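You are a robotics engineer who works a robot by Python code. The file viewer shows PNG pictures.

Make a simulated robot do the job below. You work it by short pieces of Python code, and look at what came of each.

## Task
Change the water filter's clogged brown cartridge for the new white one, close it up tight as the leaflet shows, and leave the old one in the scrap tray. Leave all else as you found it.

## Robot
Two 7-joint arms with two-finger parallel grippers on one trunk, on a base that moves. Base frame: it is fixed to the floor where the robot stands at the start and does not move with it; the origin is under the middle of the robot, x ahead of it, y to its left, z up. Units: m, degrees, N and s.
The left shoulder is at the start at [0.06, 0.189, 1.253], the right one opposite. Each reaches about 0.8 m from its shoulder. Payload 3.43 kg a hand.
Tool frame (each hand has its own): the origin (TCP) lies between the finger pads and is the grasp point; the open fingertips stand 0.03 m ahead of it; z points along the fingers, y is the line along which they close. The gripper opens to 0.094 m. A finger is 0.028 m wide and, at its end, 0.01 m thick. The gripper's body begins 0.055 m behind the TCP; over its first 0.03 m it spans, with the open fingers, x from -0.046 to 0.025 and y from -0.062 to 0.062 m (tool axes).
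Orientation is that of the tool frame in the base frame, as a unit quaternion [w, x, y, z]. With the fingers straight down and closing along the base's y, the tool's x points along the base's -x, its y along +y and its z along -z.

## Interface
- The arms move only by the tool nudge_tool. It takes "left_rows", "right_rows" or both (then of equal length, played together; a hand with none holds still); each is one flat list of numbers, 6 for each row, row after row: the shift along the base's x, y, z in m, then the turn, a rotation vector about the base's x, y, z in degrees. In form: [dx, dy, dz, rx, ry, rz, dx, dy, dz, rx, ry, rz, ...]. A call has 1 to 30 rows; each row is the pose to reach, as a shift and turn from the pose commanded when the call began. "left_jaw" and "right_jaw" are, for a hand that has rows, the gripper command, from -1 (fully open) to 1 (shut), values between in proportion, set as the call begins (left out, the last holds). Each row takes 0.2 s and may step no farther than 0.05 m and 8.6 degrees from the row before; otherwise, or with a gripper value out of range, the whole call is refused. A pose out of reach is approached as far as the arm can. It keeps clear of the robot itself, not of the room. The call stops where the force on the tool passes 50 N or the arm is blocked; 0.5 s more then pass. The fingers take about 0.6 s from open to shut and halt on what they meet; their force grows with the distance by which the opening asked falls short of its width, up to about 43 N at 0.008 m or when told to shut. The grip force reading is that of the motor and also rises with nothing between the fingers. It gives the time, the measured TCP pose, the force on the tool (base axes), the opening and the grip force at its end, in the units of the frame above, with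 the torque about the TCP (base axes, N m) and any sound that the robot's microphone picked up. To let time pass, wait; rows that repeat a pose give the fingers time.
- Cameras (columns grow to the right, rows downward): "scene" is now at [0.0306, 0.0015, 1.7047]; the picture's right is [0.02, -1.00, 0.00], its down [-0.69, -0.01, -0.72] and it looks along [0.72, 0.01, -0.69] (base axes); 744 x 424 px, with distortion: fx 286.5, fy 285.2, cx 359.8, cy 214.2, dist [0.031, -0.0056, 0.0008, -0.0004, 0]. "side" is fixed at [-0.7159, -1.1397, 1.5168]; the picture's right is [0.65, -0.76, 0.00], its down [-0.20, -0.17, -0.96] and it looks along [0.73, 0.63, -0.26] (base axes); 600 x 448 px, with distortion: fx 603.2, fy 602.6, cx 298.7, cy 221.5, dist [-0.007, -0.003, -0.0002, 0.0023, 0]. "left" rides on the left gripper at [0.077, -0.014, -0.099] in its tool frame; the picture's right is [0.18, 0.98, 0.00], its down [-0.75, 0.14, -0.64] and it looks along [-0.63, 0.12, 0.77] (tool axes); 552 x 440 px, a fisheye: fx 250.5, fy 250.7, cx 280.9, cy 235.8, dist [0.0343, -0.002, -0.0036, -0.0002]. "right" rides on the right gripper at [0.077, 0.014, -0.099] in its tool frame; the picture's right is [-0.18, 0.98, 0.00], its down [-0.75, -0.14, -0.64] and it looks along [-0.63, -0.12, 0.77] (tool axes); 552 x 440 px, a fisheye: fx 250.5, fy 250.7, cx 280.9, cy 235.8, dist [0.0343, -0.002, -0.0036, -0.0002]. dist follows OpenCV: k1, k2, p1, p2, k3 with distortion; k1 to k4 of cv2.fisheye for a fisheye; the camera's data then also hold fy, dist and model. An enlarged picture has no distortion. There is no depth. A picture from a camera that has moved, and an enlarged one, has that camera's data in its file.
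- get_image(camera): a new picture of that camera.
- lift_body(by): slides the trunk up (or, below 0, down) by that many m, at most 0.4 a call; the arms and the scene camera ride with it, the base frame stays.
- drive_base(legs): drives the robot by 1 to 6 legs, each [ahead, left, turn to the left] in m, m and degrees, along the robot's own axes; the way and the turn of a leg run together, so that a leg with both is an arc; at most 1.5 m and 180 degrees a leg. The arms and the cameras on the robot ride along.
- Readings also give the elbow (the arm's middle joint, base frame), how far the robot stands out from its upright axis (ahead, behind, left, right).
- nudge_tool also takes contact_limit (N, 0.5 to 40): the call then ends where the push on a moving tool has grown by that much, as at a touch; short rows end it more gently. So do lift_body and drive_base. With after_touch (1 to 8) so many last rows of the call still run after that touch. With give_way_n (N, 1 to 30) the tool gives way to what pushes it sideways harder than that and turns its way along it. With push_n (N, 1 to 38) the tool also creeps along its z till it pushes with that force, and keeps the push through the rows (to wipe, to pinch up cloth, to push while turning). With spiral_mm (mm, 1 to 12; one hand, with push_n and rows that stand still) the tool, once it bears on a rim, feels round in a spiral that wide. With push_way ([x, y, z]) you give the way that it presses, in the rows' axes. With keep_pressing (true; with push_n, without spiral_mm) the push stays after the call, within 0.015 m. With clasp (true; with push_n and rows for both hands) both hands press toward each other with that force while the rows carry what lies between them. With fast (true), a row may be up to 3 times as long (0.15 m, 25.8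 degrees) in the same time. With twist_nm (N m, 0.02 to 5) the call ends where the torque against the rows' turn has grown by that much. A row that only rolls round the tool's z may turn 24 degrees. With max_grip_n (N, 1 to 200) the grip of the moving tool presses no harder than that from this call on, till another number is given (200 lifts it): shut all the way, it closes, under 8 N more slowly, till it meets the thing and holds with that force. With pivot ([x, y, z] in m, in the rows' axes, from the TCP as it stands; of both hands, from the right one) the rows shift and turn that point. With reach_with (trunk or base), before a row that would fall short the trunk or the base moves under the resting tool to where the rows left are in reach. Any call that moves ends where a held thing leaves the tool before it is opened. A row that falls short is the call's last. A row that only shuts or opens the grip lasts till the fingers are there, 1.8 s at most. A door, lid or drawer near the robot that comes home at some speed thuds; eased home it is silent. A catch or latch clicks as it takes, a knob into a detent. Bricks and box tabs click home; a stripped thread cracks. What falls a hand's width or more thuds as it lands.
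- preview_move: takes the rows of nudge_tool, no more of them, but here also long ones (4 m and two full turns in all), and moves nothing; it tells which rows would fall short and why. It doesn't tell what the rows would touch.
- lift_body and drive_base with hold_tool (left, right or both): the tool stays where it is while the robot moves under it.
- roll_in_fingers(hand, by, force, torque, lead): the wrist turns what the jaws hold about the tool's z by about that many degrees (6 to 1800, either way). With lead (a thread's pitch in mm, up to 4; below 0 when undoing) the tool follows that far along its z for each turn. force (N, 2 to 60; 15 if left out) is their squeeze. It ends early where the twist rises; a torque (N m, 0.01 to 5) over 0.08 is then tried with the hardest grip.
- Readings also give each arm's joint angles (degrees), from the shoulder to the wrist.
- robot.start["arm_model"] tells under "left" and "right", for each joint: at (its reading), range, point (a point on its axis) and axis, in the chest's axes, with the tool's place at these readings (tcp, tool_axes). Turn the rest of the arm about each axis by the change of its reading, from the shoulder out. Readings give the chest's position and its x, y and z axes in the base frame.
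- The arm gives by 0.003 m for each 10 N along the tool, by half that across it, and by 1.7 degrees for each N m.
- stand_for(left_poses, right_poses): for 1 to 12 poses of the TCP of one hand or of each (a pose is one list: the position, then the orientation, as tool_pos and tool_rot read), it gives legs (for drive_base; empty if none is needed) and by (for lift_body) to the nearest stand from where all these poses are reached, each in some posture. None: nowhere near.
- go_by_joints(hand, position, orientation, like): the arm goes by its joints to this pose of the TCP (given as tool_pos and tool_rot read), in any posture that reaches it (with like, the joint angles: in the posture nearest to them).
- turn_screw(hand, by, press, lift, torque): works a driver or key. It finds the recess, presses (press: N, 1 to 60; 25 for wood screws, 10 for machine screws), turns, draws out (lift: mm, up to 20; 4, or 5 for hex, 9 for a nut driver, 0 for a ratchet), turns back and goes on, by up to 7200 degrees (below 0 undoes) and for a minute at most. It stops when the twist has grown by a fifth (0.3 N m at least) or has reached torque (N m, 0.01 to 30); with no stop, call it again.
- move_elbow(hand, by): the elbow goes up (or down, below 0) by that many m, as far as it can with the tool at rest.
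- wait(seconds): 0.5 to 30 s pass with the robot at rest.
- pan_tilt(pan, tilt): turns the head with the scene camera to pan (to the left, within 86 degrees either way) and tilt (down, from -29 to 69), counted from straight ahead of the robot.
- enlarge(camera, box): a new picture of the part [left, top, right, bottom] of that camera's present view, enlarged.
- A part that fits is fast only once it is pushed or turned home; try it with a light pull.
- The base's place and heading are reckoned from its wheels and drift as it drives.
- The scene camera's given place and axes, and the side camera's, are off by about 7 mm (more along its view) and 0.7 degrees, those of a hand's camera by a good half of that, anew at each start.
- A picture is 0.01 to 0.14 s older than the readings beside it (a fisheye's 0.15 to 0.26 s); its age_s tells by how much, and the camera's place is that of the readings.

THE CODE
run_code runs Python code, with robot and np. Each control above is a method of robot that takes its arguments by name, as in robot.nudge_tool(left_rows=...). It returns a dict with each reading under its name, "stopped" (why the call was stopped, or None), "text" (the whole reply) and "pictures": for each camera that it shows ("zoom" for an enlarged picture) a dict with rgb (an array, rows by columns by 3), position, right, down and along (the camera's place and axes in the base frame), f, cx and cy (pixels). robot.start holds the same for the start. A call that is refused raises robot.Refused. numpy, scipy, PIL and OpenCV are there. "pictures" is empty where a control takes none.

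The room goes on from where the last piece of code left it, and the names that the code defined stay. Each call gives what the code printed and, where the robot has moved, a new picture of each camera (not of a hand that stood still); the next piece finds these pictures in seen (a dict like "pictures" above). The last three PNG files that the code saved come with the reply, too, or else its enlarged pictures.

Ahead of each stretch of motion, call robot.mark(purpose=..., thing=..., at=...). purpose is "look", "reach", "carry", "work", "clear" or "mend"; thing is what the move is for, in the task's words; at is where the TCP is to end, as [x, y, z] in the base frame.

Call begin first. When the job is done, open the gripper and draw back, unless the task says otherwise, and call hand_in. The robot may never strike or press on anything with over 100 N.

Request:
begin()

```text
The code runs in /workdir/runs/start0.
time_s: 0.0
left_tool_pos: [0.4416, 0.161, 1.0642]
left_tool_rot: [-0.002, 0.0, 1.0, 0.0]
left_contact_force: [-0.3, 0.4, 0.3]
left_moment: [0.0, -0.01, 0.02]
left_finger_gap: 0.094
left_grasp_force: 0.2
left_joint angles: [-4.1, 25.2, 21.5, 100.9, 0.0, 32.4, 4.1]
left_elbow: [0.2644, 0.1755, 1.479]
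right_tool_pos: [0.3202, -0.1423, 1.0641]
right_tool_rot: [-0.001, 0.0, 1.0, 0.0]
right_contact_force: [-0.6, 0.7, -0.1]
right_moment: [0.0, 0.03, -0.01]
right_finger_gap: 0.0943
right_grasp_force: 0.1
right_joint angles: [-10.1, 0.7, 40.2, 117.9, 0.0, 21.2, 10.1]
right_elbow: [0.1892, -0.1652, 1.5079]
trunk travel left (down, up): [-0.825, 0.165]
robot x, y, heading: [-0.0015, -0.0019, 0.0]
stands out: [0.488, 0.23, 0.259, 0.265]
chest position: [0.0022, 0.001, 1.2519]
chest axes: [[1.0, 0.0, -0.0014], [0.0, 1.0, 0.0], [0.0014, 0.0, 1.0]]
head pan, tilt: [0.9, 43.7]
at 0 s; pictures: scene, right, left, side
```

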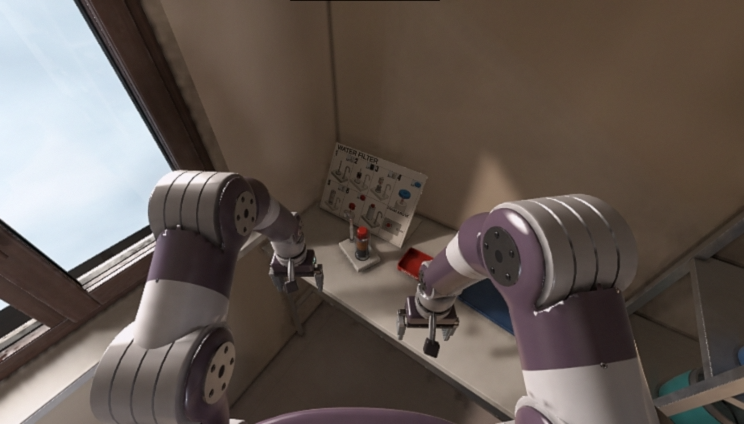

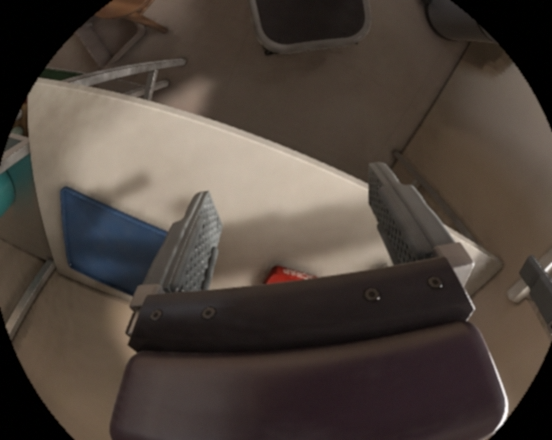

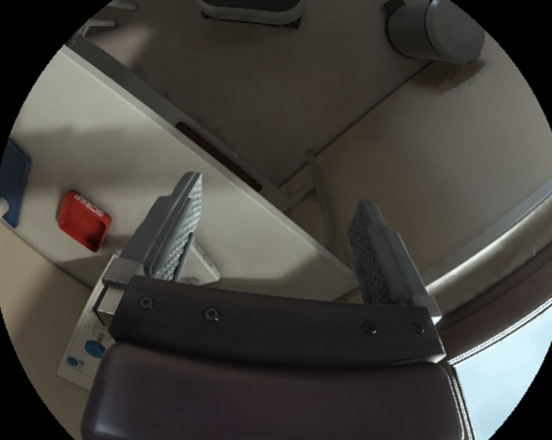

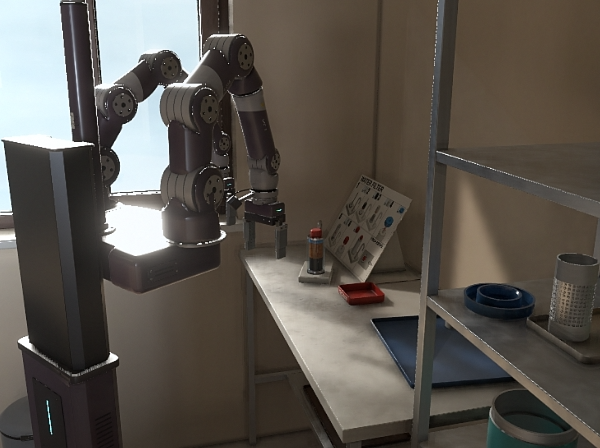

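```python
from PIL import Image
import os
def save(r,name,cam='zoom'):
    p=r['pictures'][cam]
    Image.fromarray(p['rgb']).save(name)
    return p
r=robot.enlarge(camera='scene',box=[310,135,440,255]); z1=save(r,'a.png')
r=robot.enlarge(camera='scene',box=[325,205,405,280]); z2=save(r,'b.png')
r=robot.enlarge(camera='side',box=[285,170,425,310]); z3=save(r,'c.png')
print(r['text'])
print({k:(v if k!='rgb' else v.shape) for k,v in z3.items()})
print(robot.start.keys())
print(robot.start['arm_model'])
```

```text
3.19 times; it has an f, cx and cy of its own
{'position': array([-0.7159, -1.1397,  1.5168]), 'right': array([ 0.6533, -0.7571,  0.    ]), 'down': array([-0.2004, -0.1729, -0.9643]), 'along': array([ 0.7301,  0.63  , -0.2647]), 'f': 1923.4, 'cx': 120.7, 'cy': 164.3, 'age_s': 0.035, 'rgb': (447, 600, 3)}
dict_keys(['stopped', 'text', 'time_s', 'left_tool_pos', 'left_tool_rot', 'left_contact_force', 'left_moment', 'left_finger_gap', 'left_grasp_force', 'left_joint angles', 'left_elbow', 'right_tool_pos', 'right_tool_rot', 'right_contact_force', 'right_moment', 'right_finger_gap', 'right_grasp_force', 'right_joint angles', 'right_elbow', 'trunk travel left (down, up)', 'robot x, y, heading', 'stands out', 'chest position', 'chest axes', 'head pan, tilt', 'pictures', 'arm_model'])
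{'left': {'at': [-4.15, 25.21, 21.51, 100.91, -0.01, 32.36, 4.15], 'range': [[-129.0, 129.0], [-18.0, 155.0], [-26.0, 95.0], [2.0, 147.0], [-164.0, 164.0], [-115.0, 55.0], [-172.0, 172.0]], 'point': [[0.0584, 0.1888, -0.0995], [0.0583, 0.1888, 0.0005], [0.1255, 0.1839, 0.1442], [0.2644, 0.1738, 0.228], [0.3399, 0.1683, 0.1736], [0.4383, 0.1612, 0.0184], [0.4385, 0.1612, -0.0516]], 'axis': [[-0.0014, 0.0, 1.0], [0.0723, 0.9974, 0.0001], [0.0723, 0.9974, 0.0001], [0.0723, 0.9974, 0.0001], [-0.5352, 0.0387, 0.8438], [0.0724, 0.9974, 0.0002], [-0.0017, -0.0001, 1.0]], 'slides': [False, False, False, False, False, False, False], 'tcp': [0.4387, 0.1612, -0.1866], 'tool_axes': [[-1.0, 0.0, -0.0017], [0.0, 1.0, 0.0001], [0.0017, 0.0001, -1.0]]}, 'right': {'at': [-10.13, 0.67, 40.2, 117.89, -0.02, 21.22, 10.14], 'range': [[-129.0, 129.0], [-18.0, 155.0], [-26.0, 95.0], [2.0, 147.0], [-164.0, 164.0], [-115.0, 55.0], [-172.0, 172.0]], 'point': [[0.0584, -0.1889, -0.0995], [0.0583, -0.1889, 0.0005], [0.0599, -0.1886, 0.1592], [0.1878, -0.1657, 0.2568], [0.2506, -0.1545, 0.1888], [0.3165, -0.1427, 0.0174], [0.3166, -0.1427, -0.0526]], 'axis': [[0.0014, 0.0, -1.0], [-0.176, 0.9844, -0.0002], [-0.176, 0.9844, -0.0002], [-0.176, 0.9844, -0.0002], [0.358, 0.0638, -0.9315], [-0.1763, 0.9843, -0.0003], [0.0018, 0.0, -1.0]], 'slides': [False, False, False, False, False, False, False], 'tcp': [0.3168, -0.1427, -0.1876], 'tool_axes': [[-1.0, -0.0002, -0.0018], [-0.0002, 1.0, 0.0], [0.0018, 0.0, -1.0]]}}
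at 0 s; pictures: a.png, b.png, c.png
```

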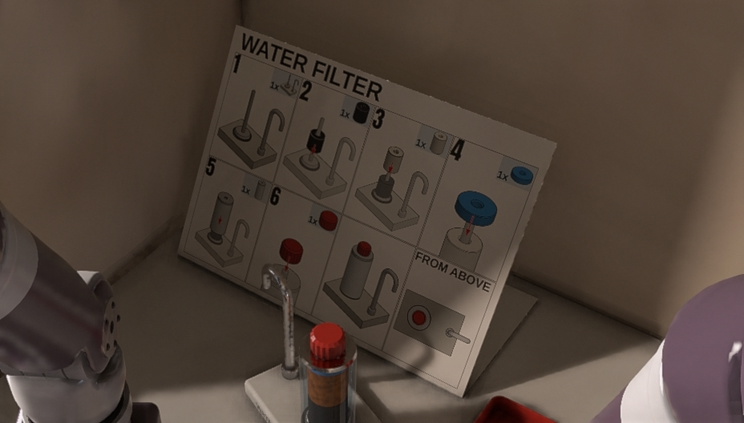

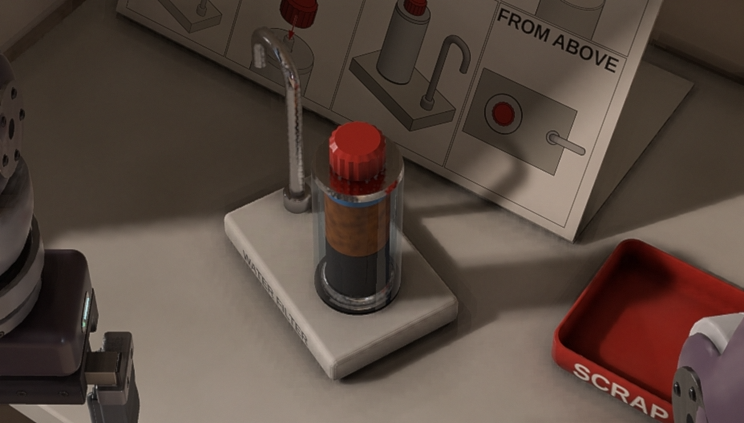

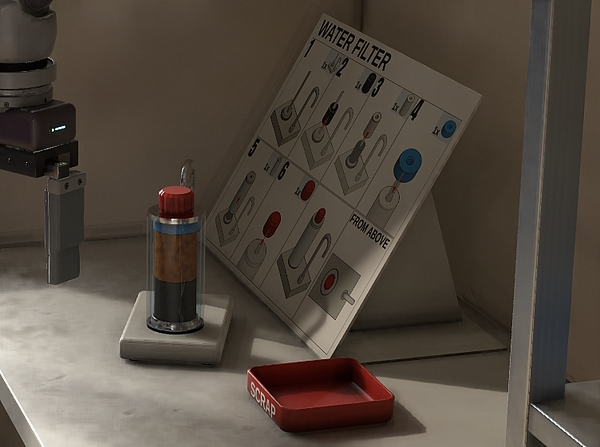

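```python
r=robot.enlarge(camera='scene',box=[325,145,395,205]); z4=save(r,'a.png')
r=robot.enlarge(camera='scene',box=[370,165,435,235]); z5=save(r,'b.png')
r=robot.enlarge(camera='side',box=[290,210,360,290]); z6=save(r,'c.png')
```

```text
at 0 s; pictures: a.png, b.png, c.png
```

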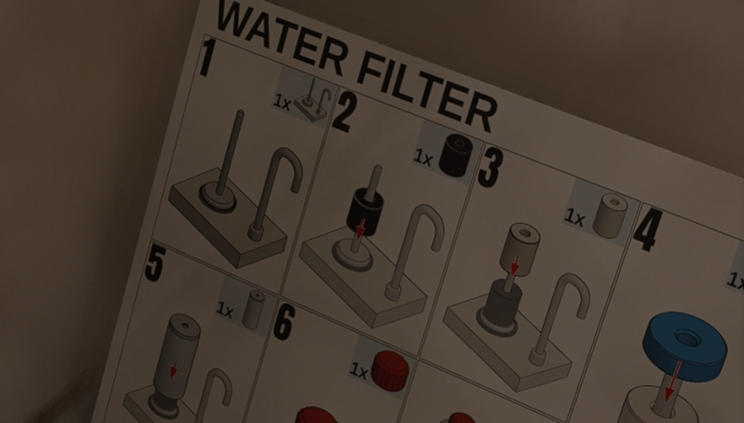

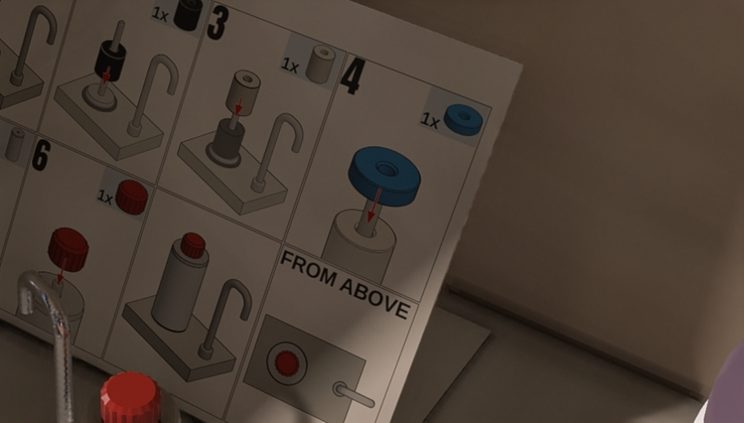

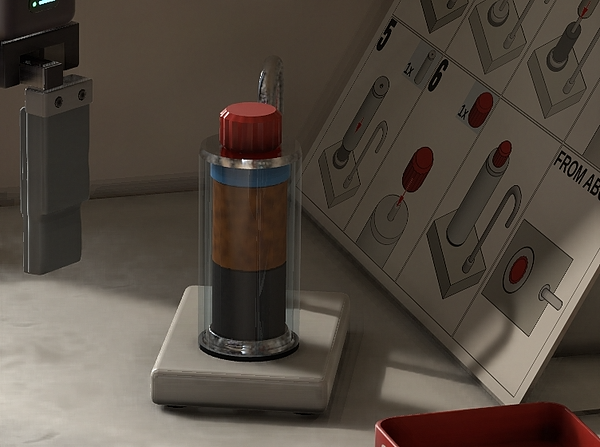

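```python
r=robot.enlarge(camera='side',box=[330,260,540,420]); z7=save(r,'a.png')
r=robot.enlarge(camera='left',box=[0,120,130,260]); z8=save(r,'b.png')
r=robot.enlarge(camera='scene',box=[380,230,550,350]); z9=save(r,'c.png')
```

```text
at 0 s; pictures: a.png, b.png, c.png
```

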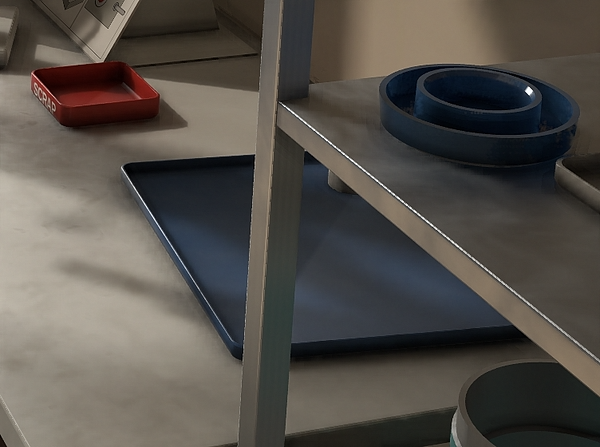

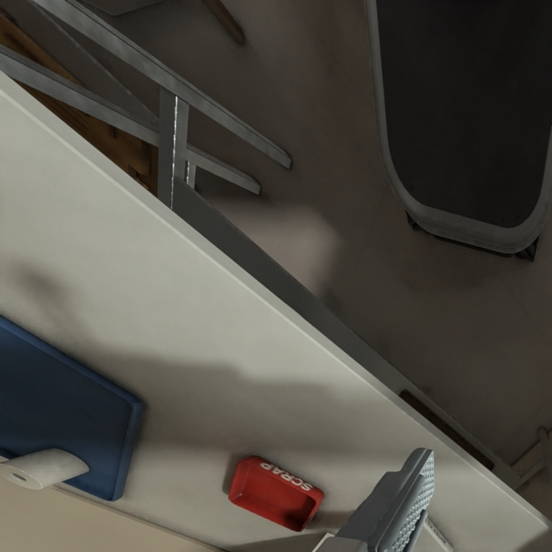

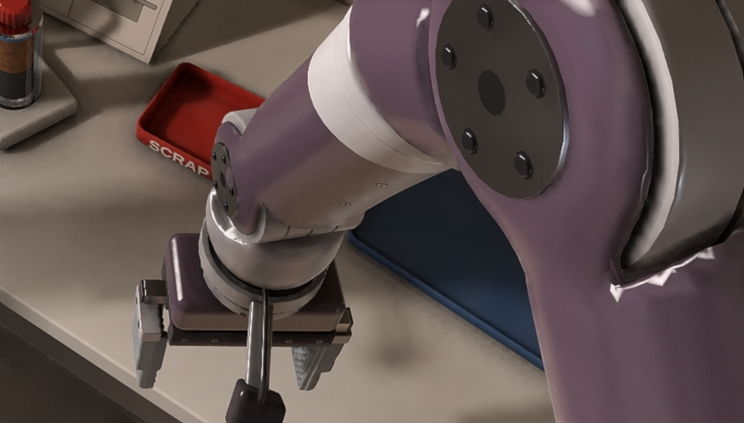

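```python
import cv2
np.set_printoptions(precision=4,suppress=True,linewidth=150)
def ray(p,u,v):
    if 'dist' in p and p.get('dist') is not None:
        K=np.array([[p['f'],0,p['cx']],[0,p.get('fy',p['f']),p['cy']],[0,0,1.]])
        pts=np.array([[[u,v]]],float)
        if 'fish' in str(p.get('model','')):
            x,y=cv2.fisheye.undistortPoints(pts,K,np.array(p['dist'],float))[0,0]
        else:
            x,y=cv2.undistortPoints(pts,K,np.array(p['dist'],float))[0,0]
    else:
        x=(u-p['cx'])/p['f']; y=(v-p['cy'])/p['f']
    d=np.array(p['right'])*x+np.array(p['down'])*y+np.array(p['along'])
    return np.array(p['position'],float),d/np.linalg.norm(d)
def proj(p,X):
    X=np.atleast_2d(np.array(X,float))-np.array(p['position'])
    C=np.stack([X@p['right'],X@p['down'],X@p['along']],1)
    if 'dist' in p and p.get('dist') is not None:
        K=np.array([[p['f'],0,p['cx']],[0,p.get('fy',p['f']),p['cy']],[0,0,1.]])
        if 'fish' in str(p.get('model','')):
            return cv2.fisheye.projectPoints(C[None],np.zeros(3),np.zeros(3),K,np.array(p['dist'],float))[0].reshape(-1,2)
        return cv2.projectPoints(C,np.zeros(3),np.zeros(3),K,np.array(p['dist'],float))[0].reshape(-1,2)
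    return np.stack([p['f']*C[:,0]/C[:,2]+p['cx'],p['f']*C[:,1]/C[:,2]+p['cy']],1)
def tri(*obs):
    A=np.zeros((3,3));b=np.zeros(3);R=[]
    for p,u,v in obs:
        o,d=ray(p,u,v);M=np.eye(3)-np.outer(d,d);A+=M;b+=M@o;R.append((o,M))
    X=np.linalg.solve(A,b)
    return X,[round(float(np.linalg.norm(M@(X-o))),4) for o,M in R]
def onz(p,u,v,z):
    o,d=ray(p,u,v);return o+d*(z-o[2])/d[2]
print({k:(v if k!='rgb' else v.shape) for k,v in robot.start['pictures']['left'].items()})
print('cap top',tri((z2,357,138),(z6,250,109)))
print('base corner near-left (top)',tri((z2,334,366),(z6,153,372)))
print('base corner right (top)',tri((z2,457,303),(z6,329,380)))
print('base corner far-left (top)',tri((z2,225,215),(z6,188,288)))
print('tray corner',tri((z9,186,65),(z3,352,358)))
print('tray corner2',tri((z9,138,128),(z3,248,371)))
print('leaflet bottom right',tri((z1,463,396),(z3,330,358)))
print('leaflet top right',tri((z1,557,144),(z3,481,95)))
print('leaflet top left',tri((z1,236,26),(z3,323,13)))
print('blue tray corner',tri((z9,348,240),(z7,122,167)))
print('white', tri((z7,340,183),(z8,75,468)))
```

```text
{'position': array([0.3644, 0.1466, 1.1639]), 'right': array([-0.1825,  0.9832,  0.0018]), 'down': array([0.7541, 0.1388, 0.6419]), 'along': array([ 0.6309,  0.1185, -0.7668]), 'f': 250.5, 'cx': 280.9, 'cy': 235.8, 'fy': 250.7, 'dist': array([ 0.0343, -0.002 , -0.0036, -0.0002]), 'model': 'fisheye', 'age_s': 0.199, 'rgb': (440, 552, 3)}
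cap top (array([0.696 , 0.0046, 0.9935]), [0.0022, 0.0022])
base corner near-left (top) (array([0.6297, 0.0182, 0.8521]), [0.0031, 0.0031])
base corner right (top) (array([ 0.6836, -0.0627,  0.8509]), [0.0012, 0.0012])
base corner far-left (top) (array([0.7528, 0.0961, 0.8523]), [0.0037, 0.0037])
tray corner (array([ 0.7332, -0.1827,  0.8534]), [0.0017, 0.0017])
tray corner2 (array([ 0.6495, -0.1237,  0.8508]), [0.0034, 0.0034])
leaflet bottom right (array([ 0.7489, -0.1464,  0.8393]), [0.0012, 0.0012])
leaflet top right (array([ 0.8713, -0.2277,  1.0933]), [0.0011, 0.0011])
leaflet top left (array([1.0984, 0.1164, 1.0962]), [0.0001, 0.0001])
blue tray corner (array([ 0.5358, -0.3163,  0.8367]), [0.0012, 0.0012])
white (array([ 0.665 , -0.4812,  0.8304]), [0.0067, 0.0067])
at 0 s; pictures: none, as the robot has not moved
```

```python
S=robot.start['pictures']
zt=0.83
for uv in [(330,291),(400,341),(500,410),(320,209),(415,216)]:
    print('scene',uv,onz(S['scene'],*uv,zt))
for uv in [(242,252),(345,430),(415,410),(373,320),(412,385),(510,377)]:
    print('side',uv,onz(S['side'],*uv,zt))
for uv in [(68,47),(200,155),(345,275)]:
    print('left',uv,onz(S['left'],*uv,zt))
for uv in [(38,80),(200,118),(360,180),(500,265),(65,188),(68,265),(60,272)]:
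    print('right',uv,onz(S['right'],*uv,zt))
for h in (0.0,0.1,0.2,0.3):
    print(h,onz(S['right'],270,52,h),onz(S['right'],360,42,h),onz(S['left'],205,18,h),onz(S['left'],298,27,h))
for c in S:
    Image.fromarray(S[c]['rgb']).resize((S[c]['rgb'].shape[1]*2,S[c]['rgb'].shape[0]*2),Image.LANCZOS).save(c+'.png')
im=Image.open('right.png');im.point(lambda v:255*(v/255)**0.6).save('a.png')
im=Image.open('left.png');im.point(lambda v:255*(v/255)**0.6).save('b.png')
im=Image.open('side.png');im.point(lambda v:255*(v/255)**0.6).save('c.png')
```

```text
scene (330, 291) [0.5594 0.1124 0.83  ]
scene (400, 341) [ 0.3938 -0.1134  0.83  ]
scene (500, 410) [ 0.2273 -0.3522  0.83  ]
scene (320, 209) [0.9757 0.1957 0.83  ]
scene (415, 216) [ 0.937  -0.2259  0.83  ]
side (242, 252) [0.7265 0.3772 0.83  ]
side (345, 430) [ 0.0995 -0.552   0.83  ]
side (415, 410) [ 0.2458 -0.6182  0.83  ]
side (373, 320) [ 0.549  -0.3126  0.83  ]
side (412, 385) [ 0.3257 -0.5642  0.83  ]
side (510, 377) [ 0.497  -0.7111  0.83  ]
left (68, 47) [ 0.3469 -0.1672  0.83  ]
left (200, 155) [0.5112 0.056  0.83  ]
left (345, 275) [0.7189 0.3477 0.83  ]
right (38, 80) [ 0.1261 -0.5003  0.83  ]
right (200, 118) [ 0.2946 -0.2475  0.83  ]
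right (360, 180) [ 0.4299 -0.041   0.83  ]
right (500, 265) [0.7204 0.368  0.83  ]
right (65, 188) [ 0.325  -0.5582  0.83  ]
right (68, 265) [ 0.5109 -0.7348  0.83  ]
right (60, 272) [ 0.5311 -0.8     0.83  ]
0.0 [ 0.206  -0.1671  0.    ] [0.2098 0.2193 0.    ] [ 0.2216 -0.198   0.    ] [0.2134 0.1919 0.    ]
0.1 [ 0.2091 -0.1637  0.1   ] [0.2126 0.1894 0.1   ] [ 0.2338 -0.1684  0.1   ] [0.2264 0.1881 0.1   ]
0.2 [ 0.2123 -0.1603  0.2   ] [0.2155 0.1595 0.2   ] [ 0.2461 -0.1388  0.2   ] [0.2394 0.1842 0.2   ]
0.3 [ 0.2155 -0.157   0.3   ] [0.2183 0.1296 0.3   ] [ 0.2584 -0.1092  0.3   ] [0.2523 0.1803 0.3   ]
at 0 s; pictures: a.png, b.png, c.png
```

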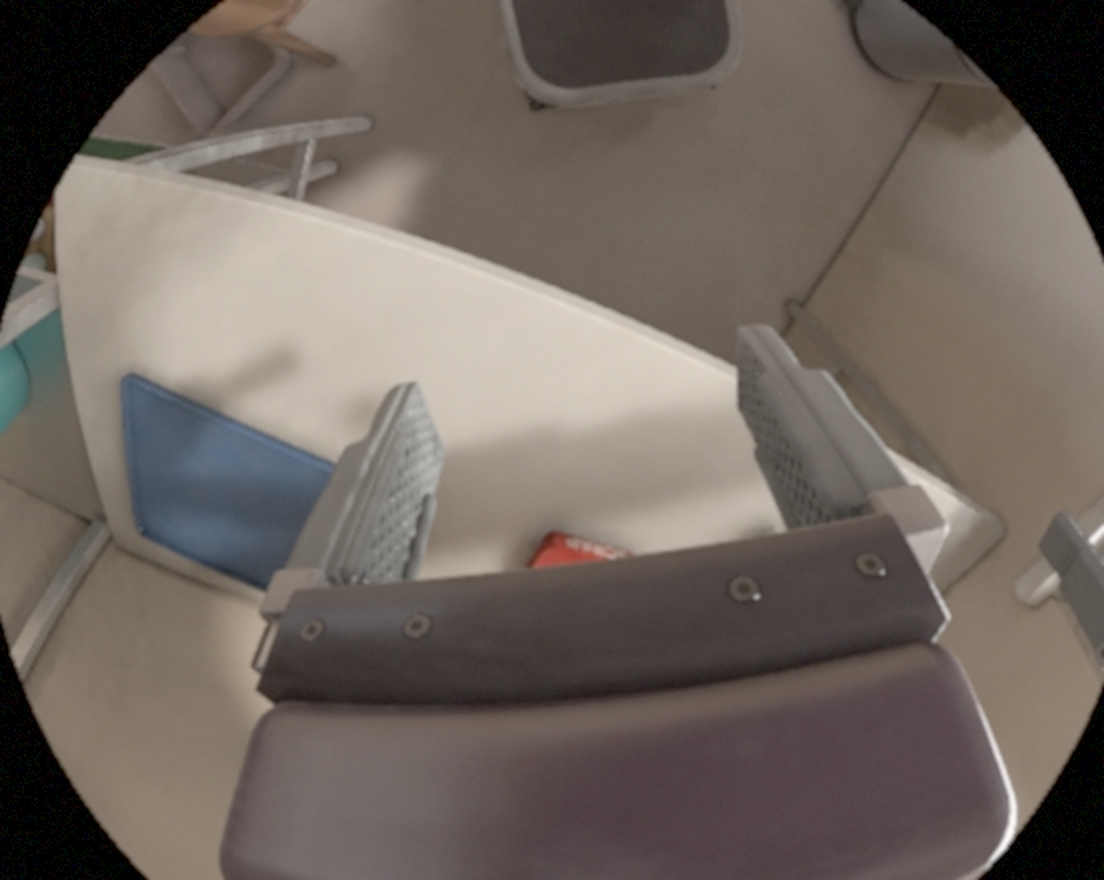

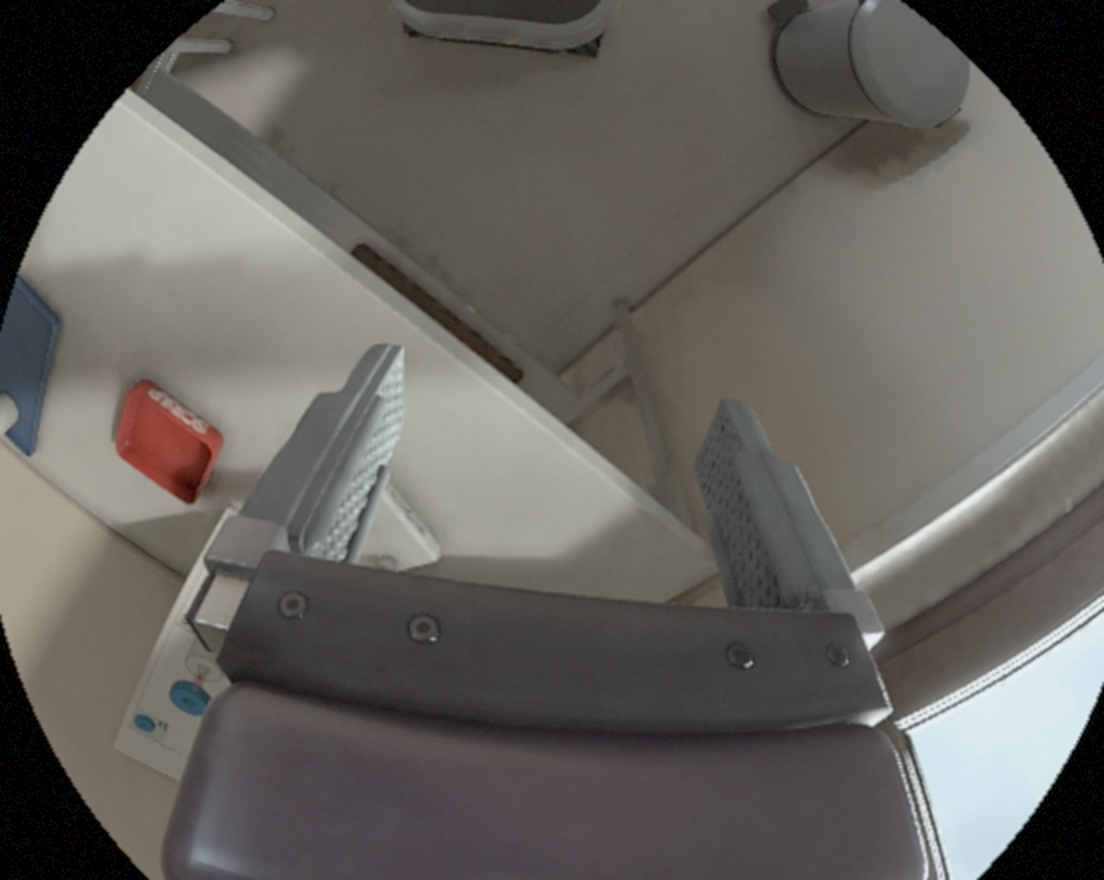

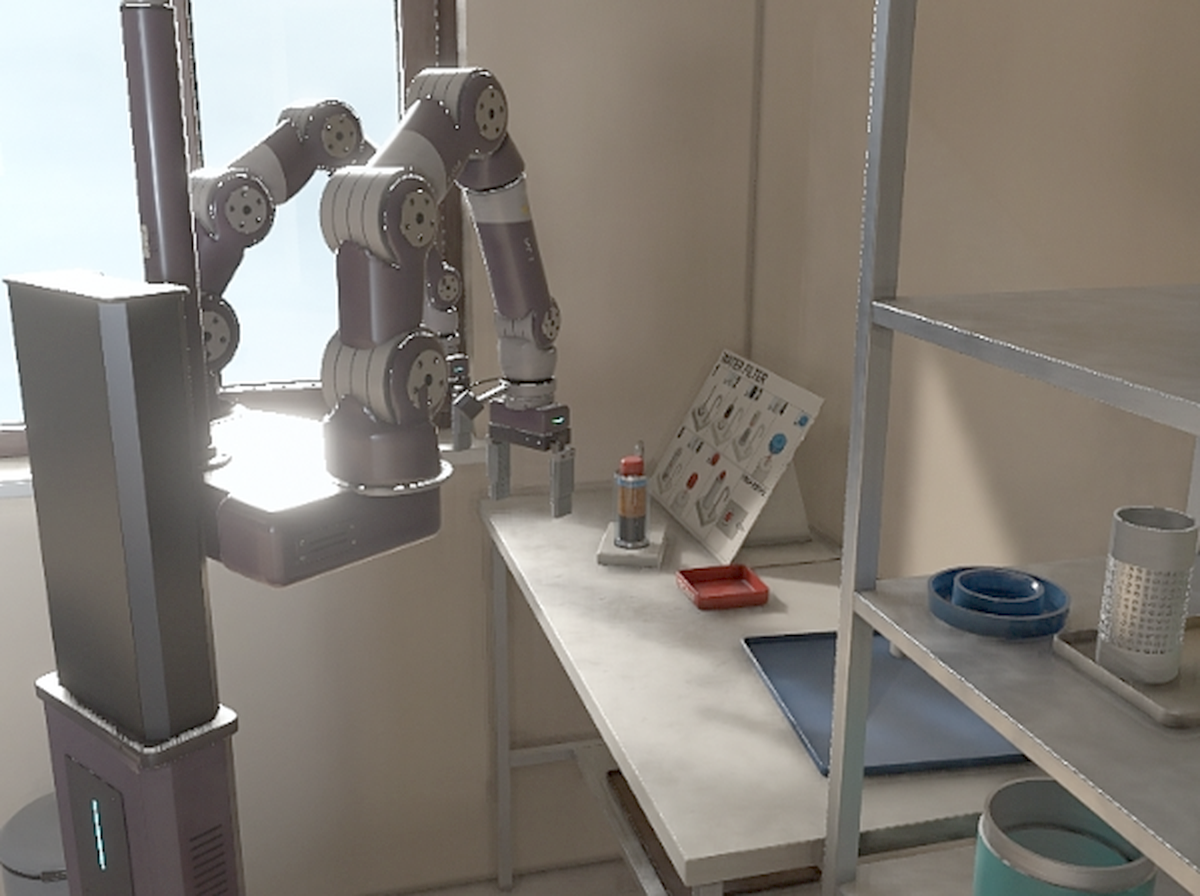

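```python
th=np.radians(-34); U=np.array([np.cos(th),np.sin(th),0]); V=np.array([-np.sin(th),np.cos(th),0]); Z=np.array([0,0,1.])
uv=lambda X:np.array([X@U,X@V,X[2]])
W=lambda u,v,z:U*u+V*v+Z*z
print('spout top',tri((z2,268,32),(z6,273,58)))
print('spout foot',onz(z2,297,205,0.853))
print('leg foot',uv(onz(S['left'],310,152,0)),uv(onz(S['side'],252,443,0)),uv(onz(S['right'],397,153,0)))
print('leg foot R',uv(onz(S['left'],135,7,0)),uv(onz(S['right'],185,62,0)),uv(onz(S['left'],113,23,0)),uv(onz(S['right'],167,83,0)))
for h in (0.1,0.2,0.25,0.3,0.4):
    print(h,uv(onz(S['left'],200,131,h)),uv(onz(S['left'],100,52,h)),uv(onz(S['side'],302,412,h)))
print('white',uv(onz(z8,72,468,0.834)),uv(onz(z8,22,477,0.88)),uv(onz(z7,340,186,0.834)))
print('filter',uv(np.array([0.696,0.0046,0.99])))
print('bin',onz(S['left'],405,35,0),onz(S['left'],455,30,0.3))
r=robot.enlarge(camera='side',box=[335,215,375,265]); save(r,'a.png')
im=Image.open('a.png');im.point(lambda v:255*(v/255)**0.6).save('a.png')
r=robot.enlarge(camera='side',box=[230,340,380,448]); save(r,'b.png')
im=Image.open('b.png');im.point(lambda v:255*(v/255)**0.6).save('b.png')
```

```text
spout top (array([0.7886, 0.0628, 0.9937]), [0.0021, 0.0021])
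spout foot [0.7662 0.0449 0.853 ]
leg foot [ 0.4341  0.7378 -0.    ] [0.4165 0.7522 0.    ] [0.42   0.7431 0.    ]
leg foot R [ 0.4302 -0.3602  0.    ] [ 0.4235 -0.361   0.    ] [ 0.5489 -0.419   0.    ] [ 0.5398 -0.4185  0.    ]
0.1 [0.6756 0.2794 0.1   ] [ 0.6621 -0.3391  0.1   ] [0.6308 0.7642 0.1   ]
0.2 [0.6328 0.2838 0.2   ] [ 0.6206 -0.2767  0.2   ] [0.5893 0.6153 0.2   ]
0.25 [0.6114 0.2859 0.25  ] [ 0.5998 -0.2455  0.25  ] [0.5686 0.5409 0.25  ]
0.3 [0.59   0.2881 0.3   ] [ 0.579  -0.2142  0.3   ] [0.5479 0.4664 0.3   ]
0.4 [0.5472 0.2924 0.4   ] [ 0.5375 -0.1518  0.4   ] [0.5065 0.3176 0.4   ]
white [ 0.831  -0.0318  0.834 ] [ 0.8152 -0.0327  0.88  ] [ 0.8033 -0.0514  0.834 ]
filter [0.5744 0.393  0.99  ]
bin [0.1013 0.6507 0.    ] [0.0624 0.6997 0.3   ]
at 0 s; pictures: a.png, b.png
```

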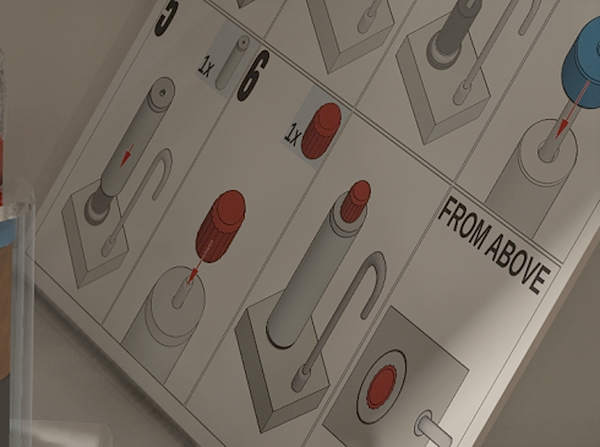

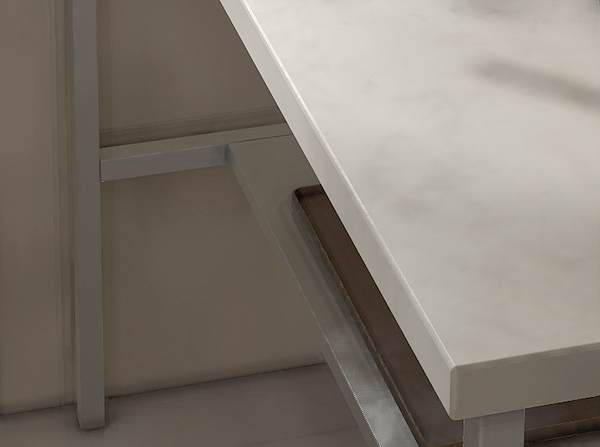

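```python
from scipy.spatial.transform import Rotation as Rot, Slerp
def q2R(q): return Rot.from_quat([q[1],q[2],q[3],q[0]])
def R2q(R):
    q=R.as_quat(); return [float(q[3]),float(q[0]),float(q[1]),float(q[2])]
Rdown=q2R([0,0,1,0])
def ori(yaw,tilt=0):  # yaw in world deg; tilt: fingers lean forward along yaw
    return Rot.from_euler('z',yaw,degrees=True)*Rot.from_euler('y',-tilt,degrees=True)*Rdown
def pose(p,R): return [float(x) for x in p]+R2q(R)
print(ori(0,30).as_matrix())
# reach test in the present robot frame (as if stood at u0,v0)
for (u0,v0) in [(0.20,0.28),(0.22,0.27),(0.24,0.26)]:
  for tilt in (0,10,20):
    rp=[pose([0.574-u0,0.393-v0,1.0],ori(0)),pose([0.574-u0,0.393-v0,1.13],ori(0)),pose([0.825-u0,-0.04-v0,0.875],ori(-10,tilt)),pose([0.825-u0,-0.04-v0,0.95],ori(-10,tilt)),pose([0.68-u0,-0.18-v0,0.86],ori(0))]
    lp=[pose([0.57-u0,0.46-v0,0.88],ori(-50,35))]
    r=robot.stand_for(left_poses=lp,right_poses=rp)
    print(u0,v0,tilt,r['text'])
```

```text
[[-0.866  0.     0.5  ]
 [ 0.     1.     0.   ]
 [-0.5    0.    -0.866]]
0.2 0.28 0 legs: [[0.15, -0.075, 0.0], [0.0, 0.0, 15.0]]
by: 0.0
0.2 0.28 10 legs: [[0.075, 0.0, 0.0], [0.0, 0.0, 15.0]]
by: 0.0
0.2 0.28 20 legs: [[0.075, 0.0, 0.0]]
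by: 0.0
0.22 0.27 0 legs: [[0.075, 0.0, 0.0], [0.0, 0.0, 15.0]]
by: 0.0
0.22 0.27 10 legs: [[0.075, 0.0, 0.0]]
by: 0.0
0.22 0.27 20 legs: [[0.075, 0.0, 0.0]]
by: 0.0
0.24 0.26 0 legs: [[0.075, 0.0, 0.0], [0.0, 0.0, 15.0]]
by: 0.0
0.24 0.26 10 legs: [[0.075, 0.0, 0.0], [0.0, 0.0, 15.0]]
by: 0.0
0.24 0.26 20 legs: [[0.0, 0.0, 15.0]]
by: 0.0
at 0 s; pictures: scene, side
```

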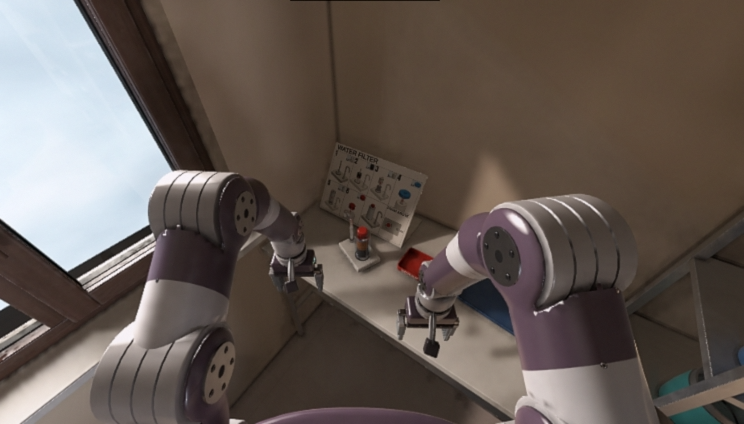

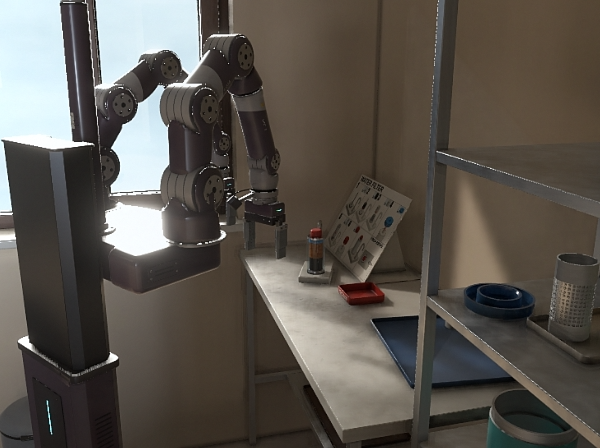

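```python
st=robot.start
def delta(p0,R0,p1,R1):
    return list(np.array(p1)-np.array(p0))+list((R1*R0.inv()).as_rotvec(degrees=True))
pr=np.array(st['right_tool_pos']);Rr=q2R(st['right_tool_rot'])
for d in (0.50,0.53,0.56,0.59,0.62):
  for tilt in (0,15,30):
    out=[]
    for z in (0.875,0.95):
        p=np.array([0.06+d*np.cos(np.radians(-12)),-0.189+d*np.sin(np.radians(-12)),z])
        r=robot.preview_move(right_rows=[float(x) for x in delta(pr,Rr,p,ori(-10,tilt))])
        out.append(r['text'][:230].replace('\n',' '))
    print(d,tilt,out)
```

```text
0.5 0 ['every row is in reach', 'every row is in reach']
0.5 15 ['every row is in reach', 'every row is in reach']
0.5 30 ['every row is in reach', 'every row is in reach']
0.53 0 ['every row is in reach', 'every row is in reach']
0.53 15 ['every row is in reach', 'every row is in reach']
0.53 30 ['every row is in reach', 'every row is in reach']
0.56 0 ['every row is in reach', 'every row is in reach']
0.56 15 ['every row is in reach', 'every row is in reach']
0.56 30 ['every row is in reach', 'every row is in reach']
0.59 0 ['right hand would fall short: row 1 (row 1: joint 6 at its end (1 is at the shoulder); short by 0.031 m and 1.0 degrees; no clear posture reaches the last pose from here; it does with the base 0.1 m ahead and 0.0 to the left; it do', 'right hand would fall short: row 1 (row 1: joint 6 at its end (1 is at the shoulder); short by 0.03 m and 1.0 degrees; no clear posture reaches the last pose from here; it does with the base 0.1 m ahead and 0.0 to the left; it doe']
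0.59 15 ['every row is in reach', 'every row is in reach']
0.59 30 ['every row is in reach', 'every row is in reach']
0.62 0 ['right hand would fall short: row 1 (row 1: joint 6 at its end (1 is at the shoulder); short by 0.065 m and 1.0 degrees; no clear posture reaches the last pose from here; it does with the base 0.1 m ahead and 0.0 to the left; with ', 'right hand would fall short: row 1 (row 1: joint 6 at its end (1 is at the shoulder); short by 0.064 m and 1.0 degrees; no clear posture reaches the last pose from here; it does with the base 0.1 m ahead and 0.0 to the left; it do']
0.62 15 ['every row is in reach', 'every row is in reach']
0.62 30 ['every row is in reach', 'every row is in reach']
at 0 s; pictures: scene, side
```

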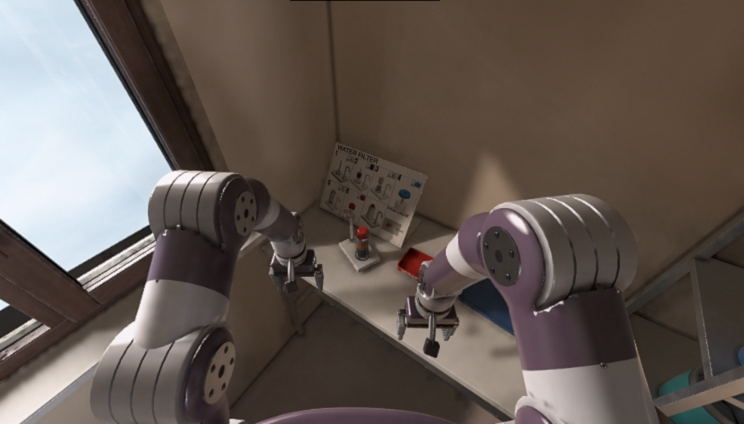

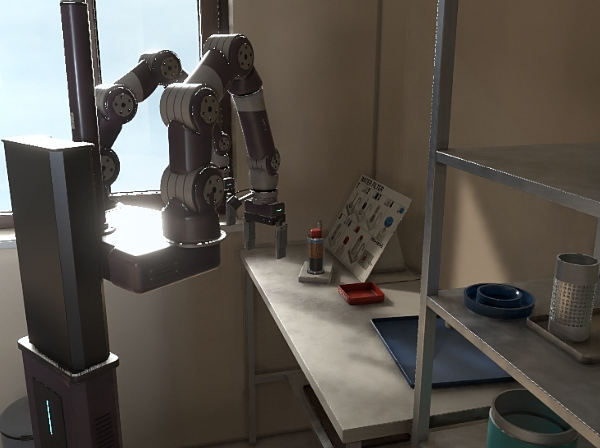

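```python
robot.mark(purpose='reach',thing='water filter',at=[0.53,-0.216,1.064])
r=robot.drive_base(legs=[[0.311,0.183,-34.0]])
print(r['text']); last=r
```

```text
time_s: 2.8
left_tool_pos: [0.8034, -0.0322, 1.063]
left_tool_rot: [-0.001, 0.293, 0.956, 0.001]
left_contact_force: [0.9, 0.0, 0.2]
left_moment: [-0.01, 0.0, -0.02]
left_finger_gap: 0.094
left_grasp_force: 0.0
left_joint angles: [-4.1, 25.3, 21.4, 100.8, 0.0, 32.5, 4.1]
left_elbow: [0.6634, 0.0754, 1.482]
right_tool_pos: [0.5324, -0.2154, 1.0635]
right_tool_rot: [-0.001, 0.293, 0.956, 0.001]
right_contact_force: [0.6, -0.9, 0.4]
right_moment: [-0.02, -0.01, -0.01]
right_finger_gap: 0.0943
right_grasp_force: 0.0
right_joint angles: [-10.1, 0.7, 40.1, 117.8, 0.0, 21.4, 10.1]
right_elbow: [0.41, -0.1645, 1.5071]
trunk travel left (down, up): [-0.825, 0.165]
robot x, y, heading: [0.3447, 0.0835, -34.2]
stands out: [0.489, 0.256, 0.267, 0.264]
chest position: [0.3493, 0.0802, 1.2538]
chest axes: [[0.8278, -0.561, -0.0024], [0.561, 0.8278, -0.0004], [0.0022, -0.001, 1.0]]
head pan, tilt: [0.9, 43.7]
at 3 s; pictures: scene, right, left, side
```

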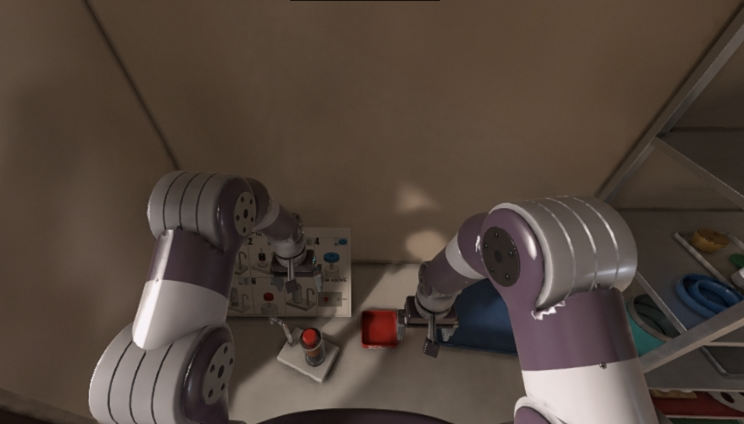

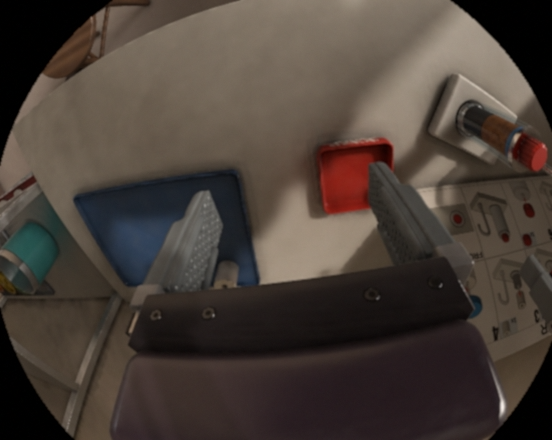

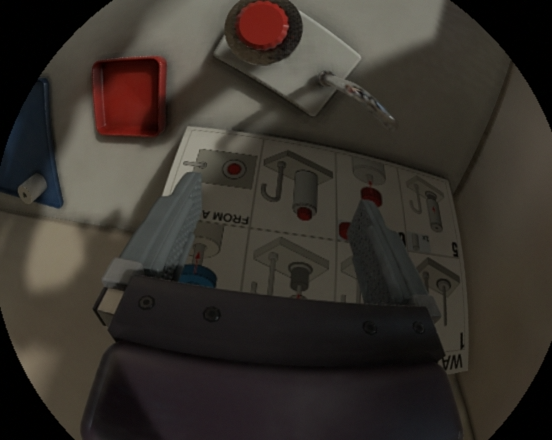

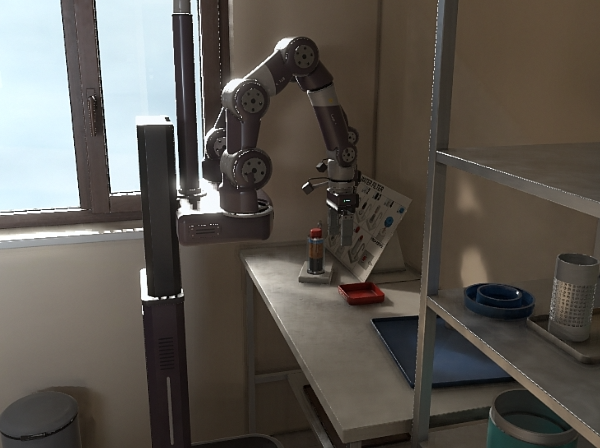

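```python
def zoom(cam,box,name,g=0.7):
    r=robot.enlarge(camera=cam,box=[int(b) for b in box]); p=r['pictures']['zoom']
    Image.fromarray((255*(p['rgb']/255.)**g).astype(np.uint8)).save(name); return p
S1=dict(seen)
l1=zoom('left',[205,0,345,125],'a.png')
r1=zoom('right',[420,65,552,200],'b.png')
s1=zoom('scene',[262,310,362,390],'c.png')
```

```text
at 3 s; pictures: a.png, b.png, c.png
```

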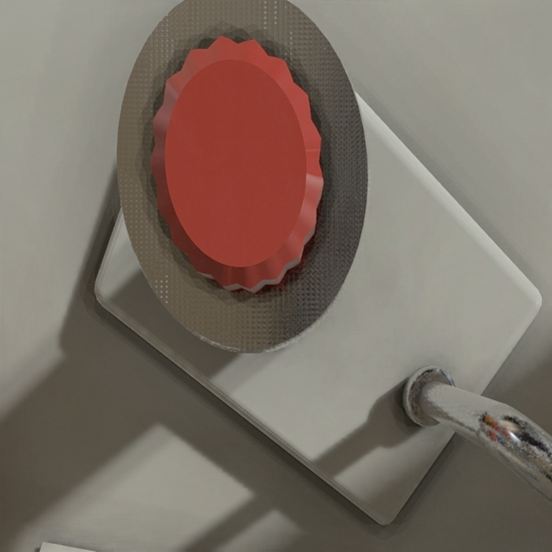

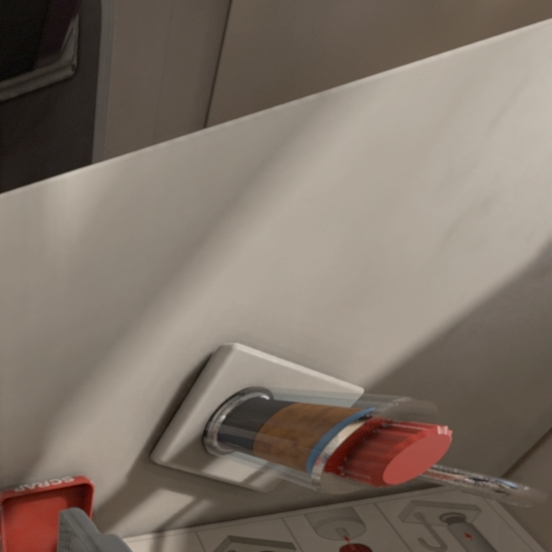

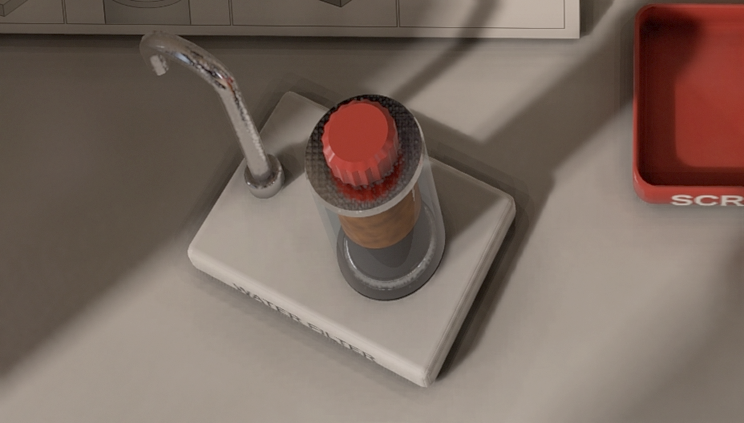

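```python
l2=zoom('left',[0,150,80,230],'a.png')
r2=zoom('right',[190,230,270,310],'b.png')
l3=zoom('left',[180,120,470,330],'c.png')
Image.open('c.png').rotate(180).save('c.png')
```

```text
at 3 s; pictures: a.png, b.png, c.png
```

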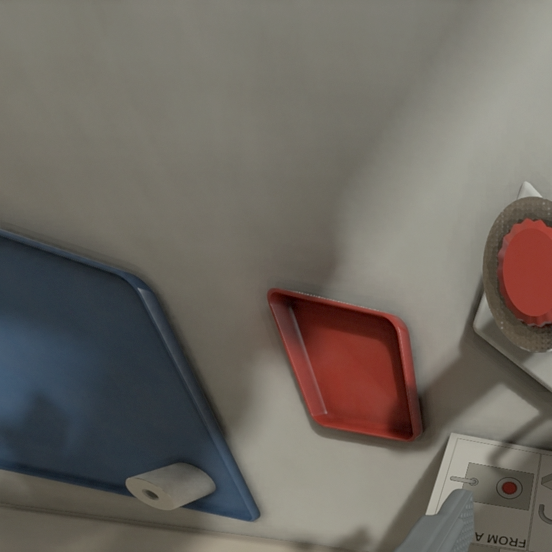

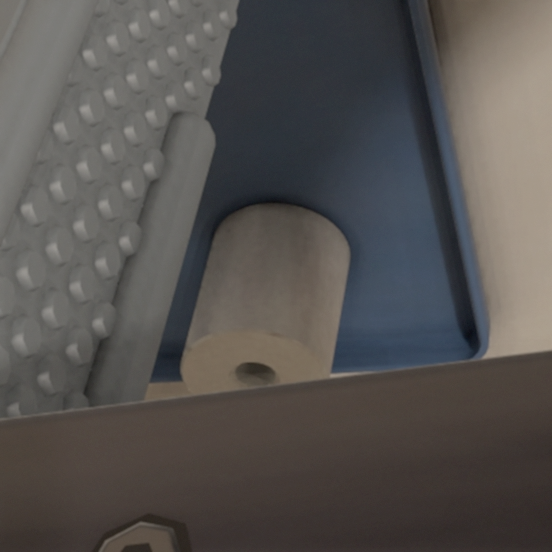

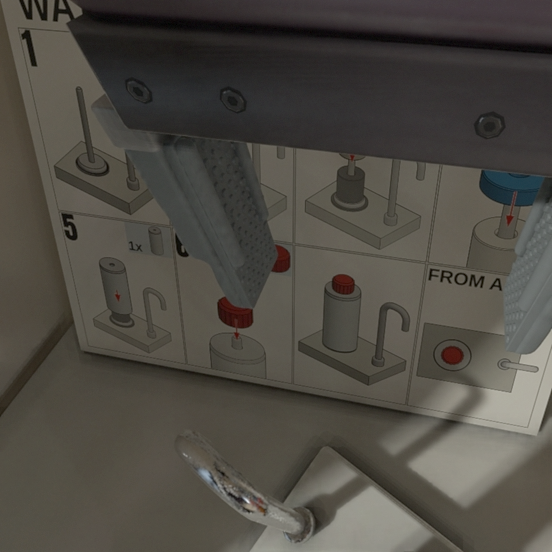

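```python
X,e=tri((l1,236,162),(r1,417,459));print('cap top L+R',X,uv(X),e)
X,e=tri((l1,236,162),(s1,358,130));print('cap top L+S',X,uv(X),e)
X,e=tri((r1,417,459),(s1,358,130));print('cap top R+S',X,uv(X),e)
X,e=tri((l1,236,162),(r1,417,459),(s1,358,130));print('cap top all',X,uv(X),e); capz=X[2]
for n,pts in {'cap flat':[(166,162),(306,162),(236,60),(236,265)],'cap outer':[(151,162),(323,165),(236,38),(245,292)]}.items():
    P=[onz(l1,*p,capz-(0.003 if 'outer' in n else 0)) for p in pts];print(n,np.linalg.norm(P[0]-P[1]),np.linalg.norm(P[2]-P[3]),uv(np.mean(P,0)))
P=[onz(l1,*p,capz-0.022) for p in [(118,160),(368,175)]];print('housing',np.linalg.norm(P[0]-P[1]))
for n,o in {'c_right':[(l1,96,296),(r1,152,456),(s1,515,203)],'c_near':[(r1,233,345),(s1,428,376)],'c_left':[(l1,540,298),(r1,362,390),(s1,190,253)],'c_far':[(l1,387,523),(s1,289,93)],'spout foot':[(l1,428,396),(s1,265,177)]}.items():
    X,e=tri(*o);print(n,X,uv(X),e)
X,e=tri((l2,151,493),(r2,256,373));print('white top',X,uv(X),e)
X,e=tri((l2,258,519),(r2,484,353));print('tray far-left corner',X,uv(X),e)
X,e=tri((l2,137,277),(S1['right'],237,171));print('tray near-left corner',X,uv(X),e)
for p in [(237,171),(76,197)]: print(uv(onz(S1['right'],*p,0.838)))
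for p in [(320,148),(391,141),(394,205),(326,213)]: print('scrap',uv(onz(S1['right'],*p,0.853)))
for p in [(362,311),(397,310),(397,344),(361,344)]: print('scrap S',uv(onz(S1['scene'],*p,0.853)))
```

```text
cap top L+R [0.7008 0.0006 0.9834] [0.5807 0.3924 0.9834] [0.0034, 0.0034]
cap top L+S [ 0.7035 -0.0011  0.9873] [0.5838 0.3925 0.9873] [0.0012, 0.0012]
cap top R+S [0.7019 0.0018 0.9846] [0.5809 0.394  0.9846] [0.0033, 0.0033]
cap top all [0.7021 0.0004 0.9846] [0.5819 0.3929 0.9846] [0.0027, 0.0044, 0.0026]
cap flat 0.02757719001324885 0.027625691315331227 [0.5845 0.3913 0.9846]
cap outer 0.03446178195329615 0.03495317884876206 [0.5846 0.3917 0.9816]
housing 0.055435234973513006
c_right [ 0.6866 -0.0674  0.8329] [0.6069 0.3281 0.8329] [0.0046, 0.0078, 0.0038]
c_near [0.6333 0.0136 0.8479] [0.5174 0.3654 0.8479] [0.0025, 0.0025]
c_left [0.7585 0.0922 0.8404] [0.5773 0.5006 0.8404] [0.0029, 0.0047, 0.0021]
c_far [0.8136 0.0098 0.8376] [0.6691 0.4631 0.8376] [0.0005, 0.0005]
spout foot [0.7725 0.0407 0.8464] [0.6176 0.4658 0.8464] [0.0009, 0.0009]
white top [ 0.6621 -0.4936  0.8749] [ 0.8249 -0.039   0.8749] [0.0037, 0.0037]
tray far-left corner [ 0.7352 -0.4819  0.8308] [0.879  0.0117 0.8308] [0.0028, 0.0028]
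tray near-left corner [ 0.5416 -0.3178  0.8305] [0.6267 0.0394 0.8305] [0.0036, 0.0036]
[0.62   0.0432 0.838 ]
[ 0.5871 -0.273   0.838 ]
scrap [0.6019 0.1615 0.853 ]
scrap [0.6037 0.2585 0.853 ]
scrap [0.7086 0.2684 0.853 ]
scrap [0.7056 0.1598 0.853 ]
scrap S [0.7168 0.2623 0.853 ]
scrap S [0.7219 0.1514 0.853 ]
scrap S [0.6166 0.16   0.853 ]
scrap S [0.615  0.2644 0.853 ]
at 3 s; pictures: none, as the robot has not moved
```

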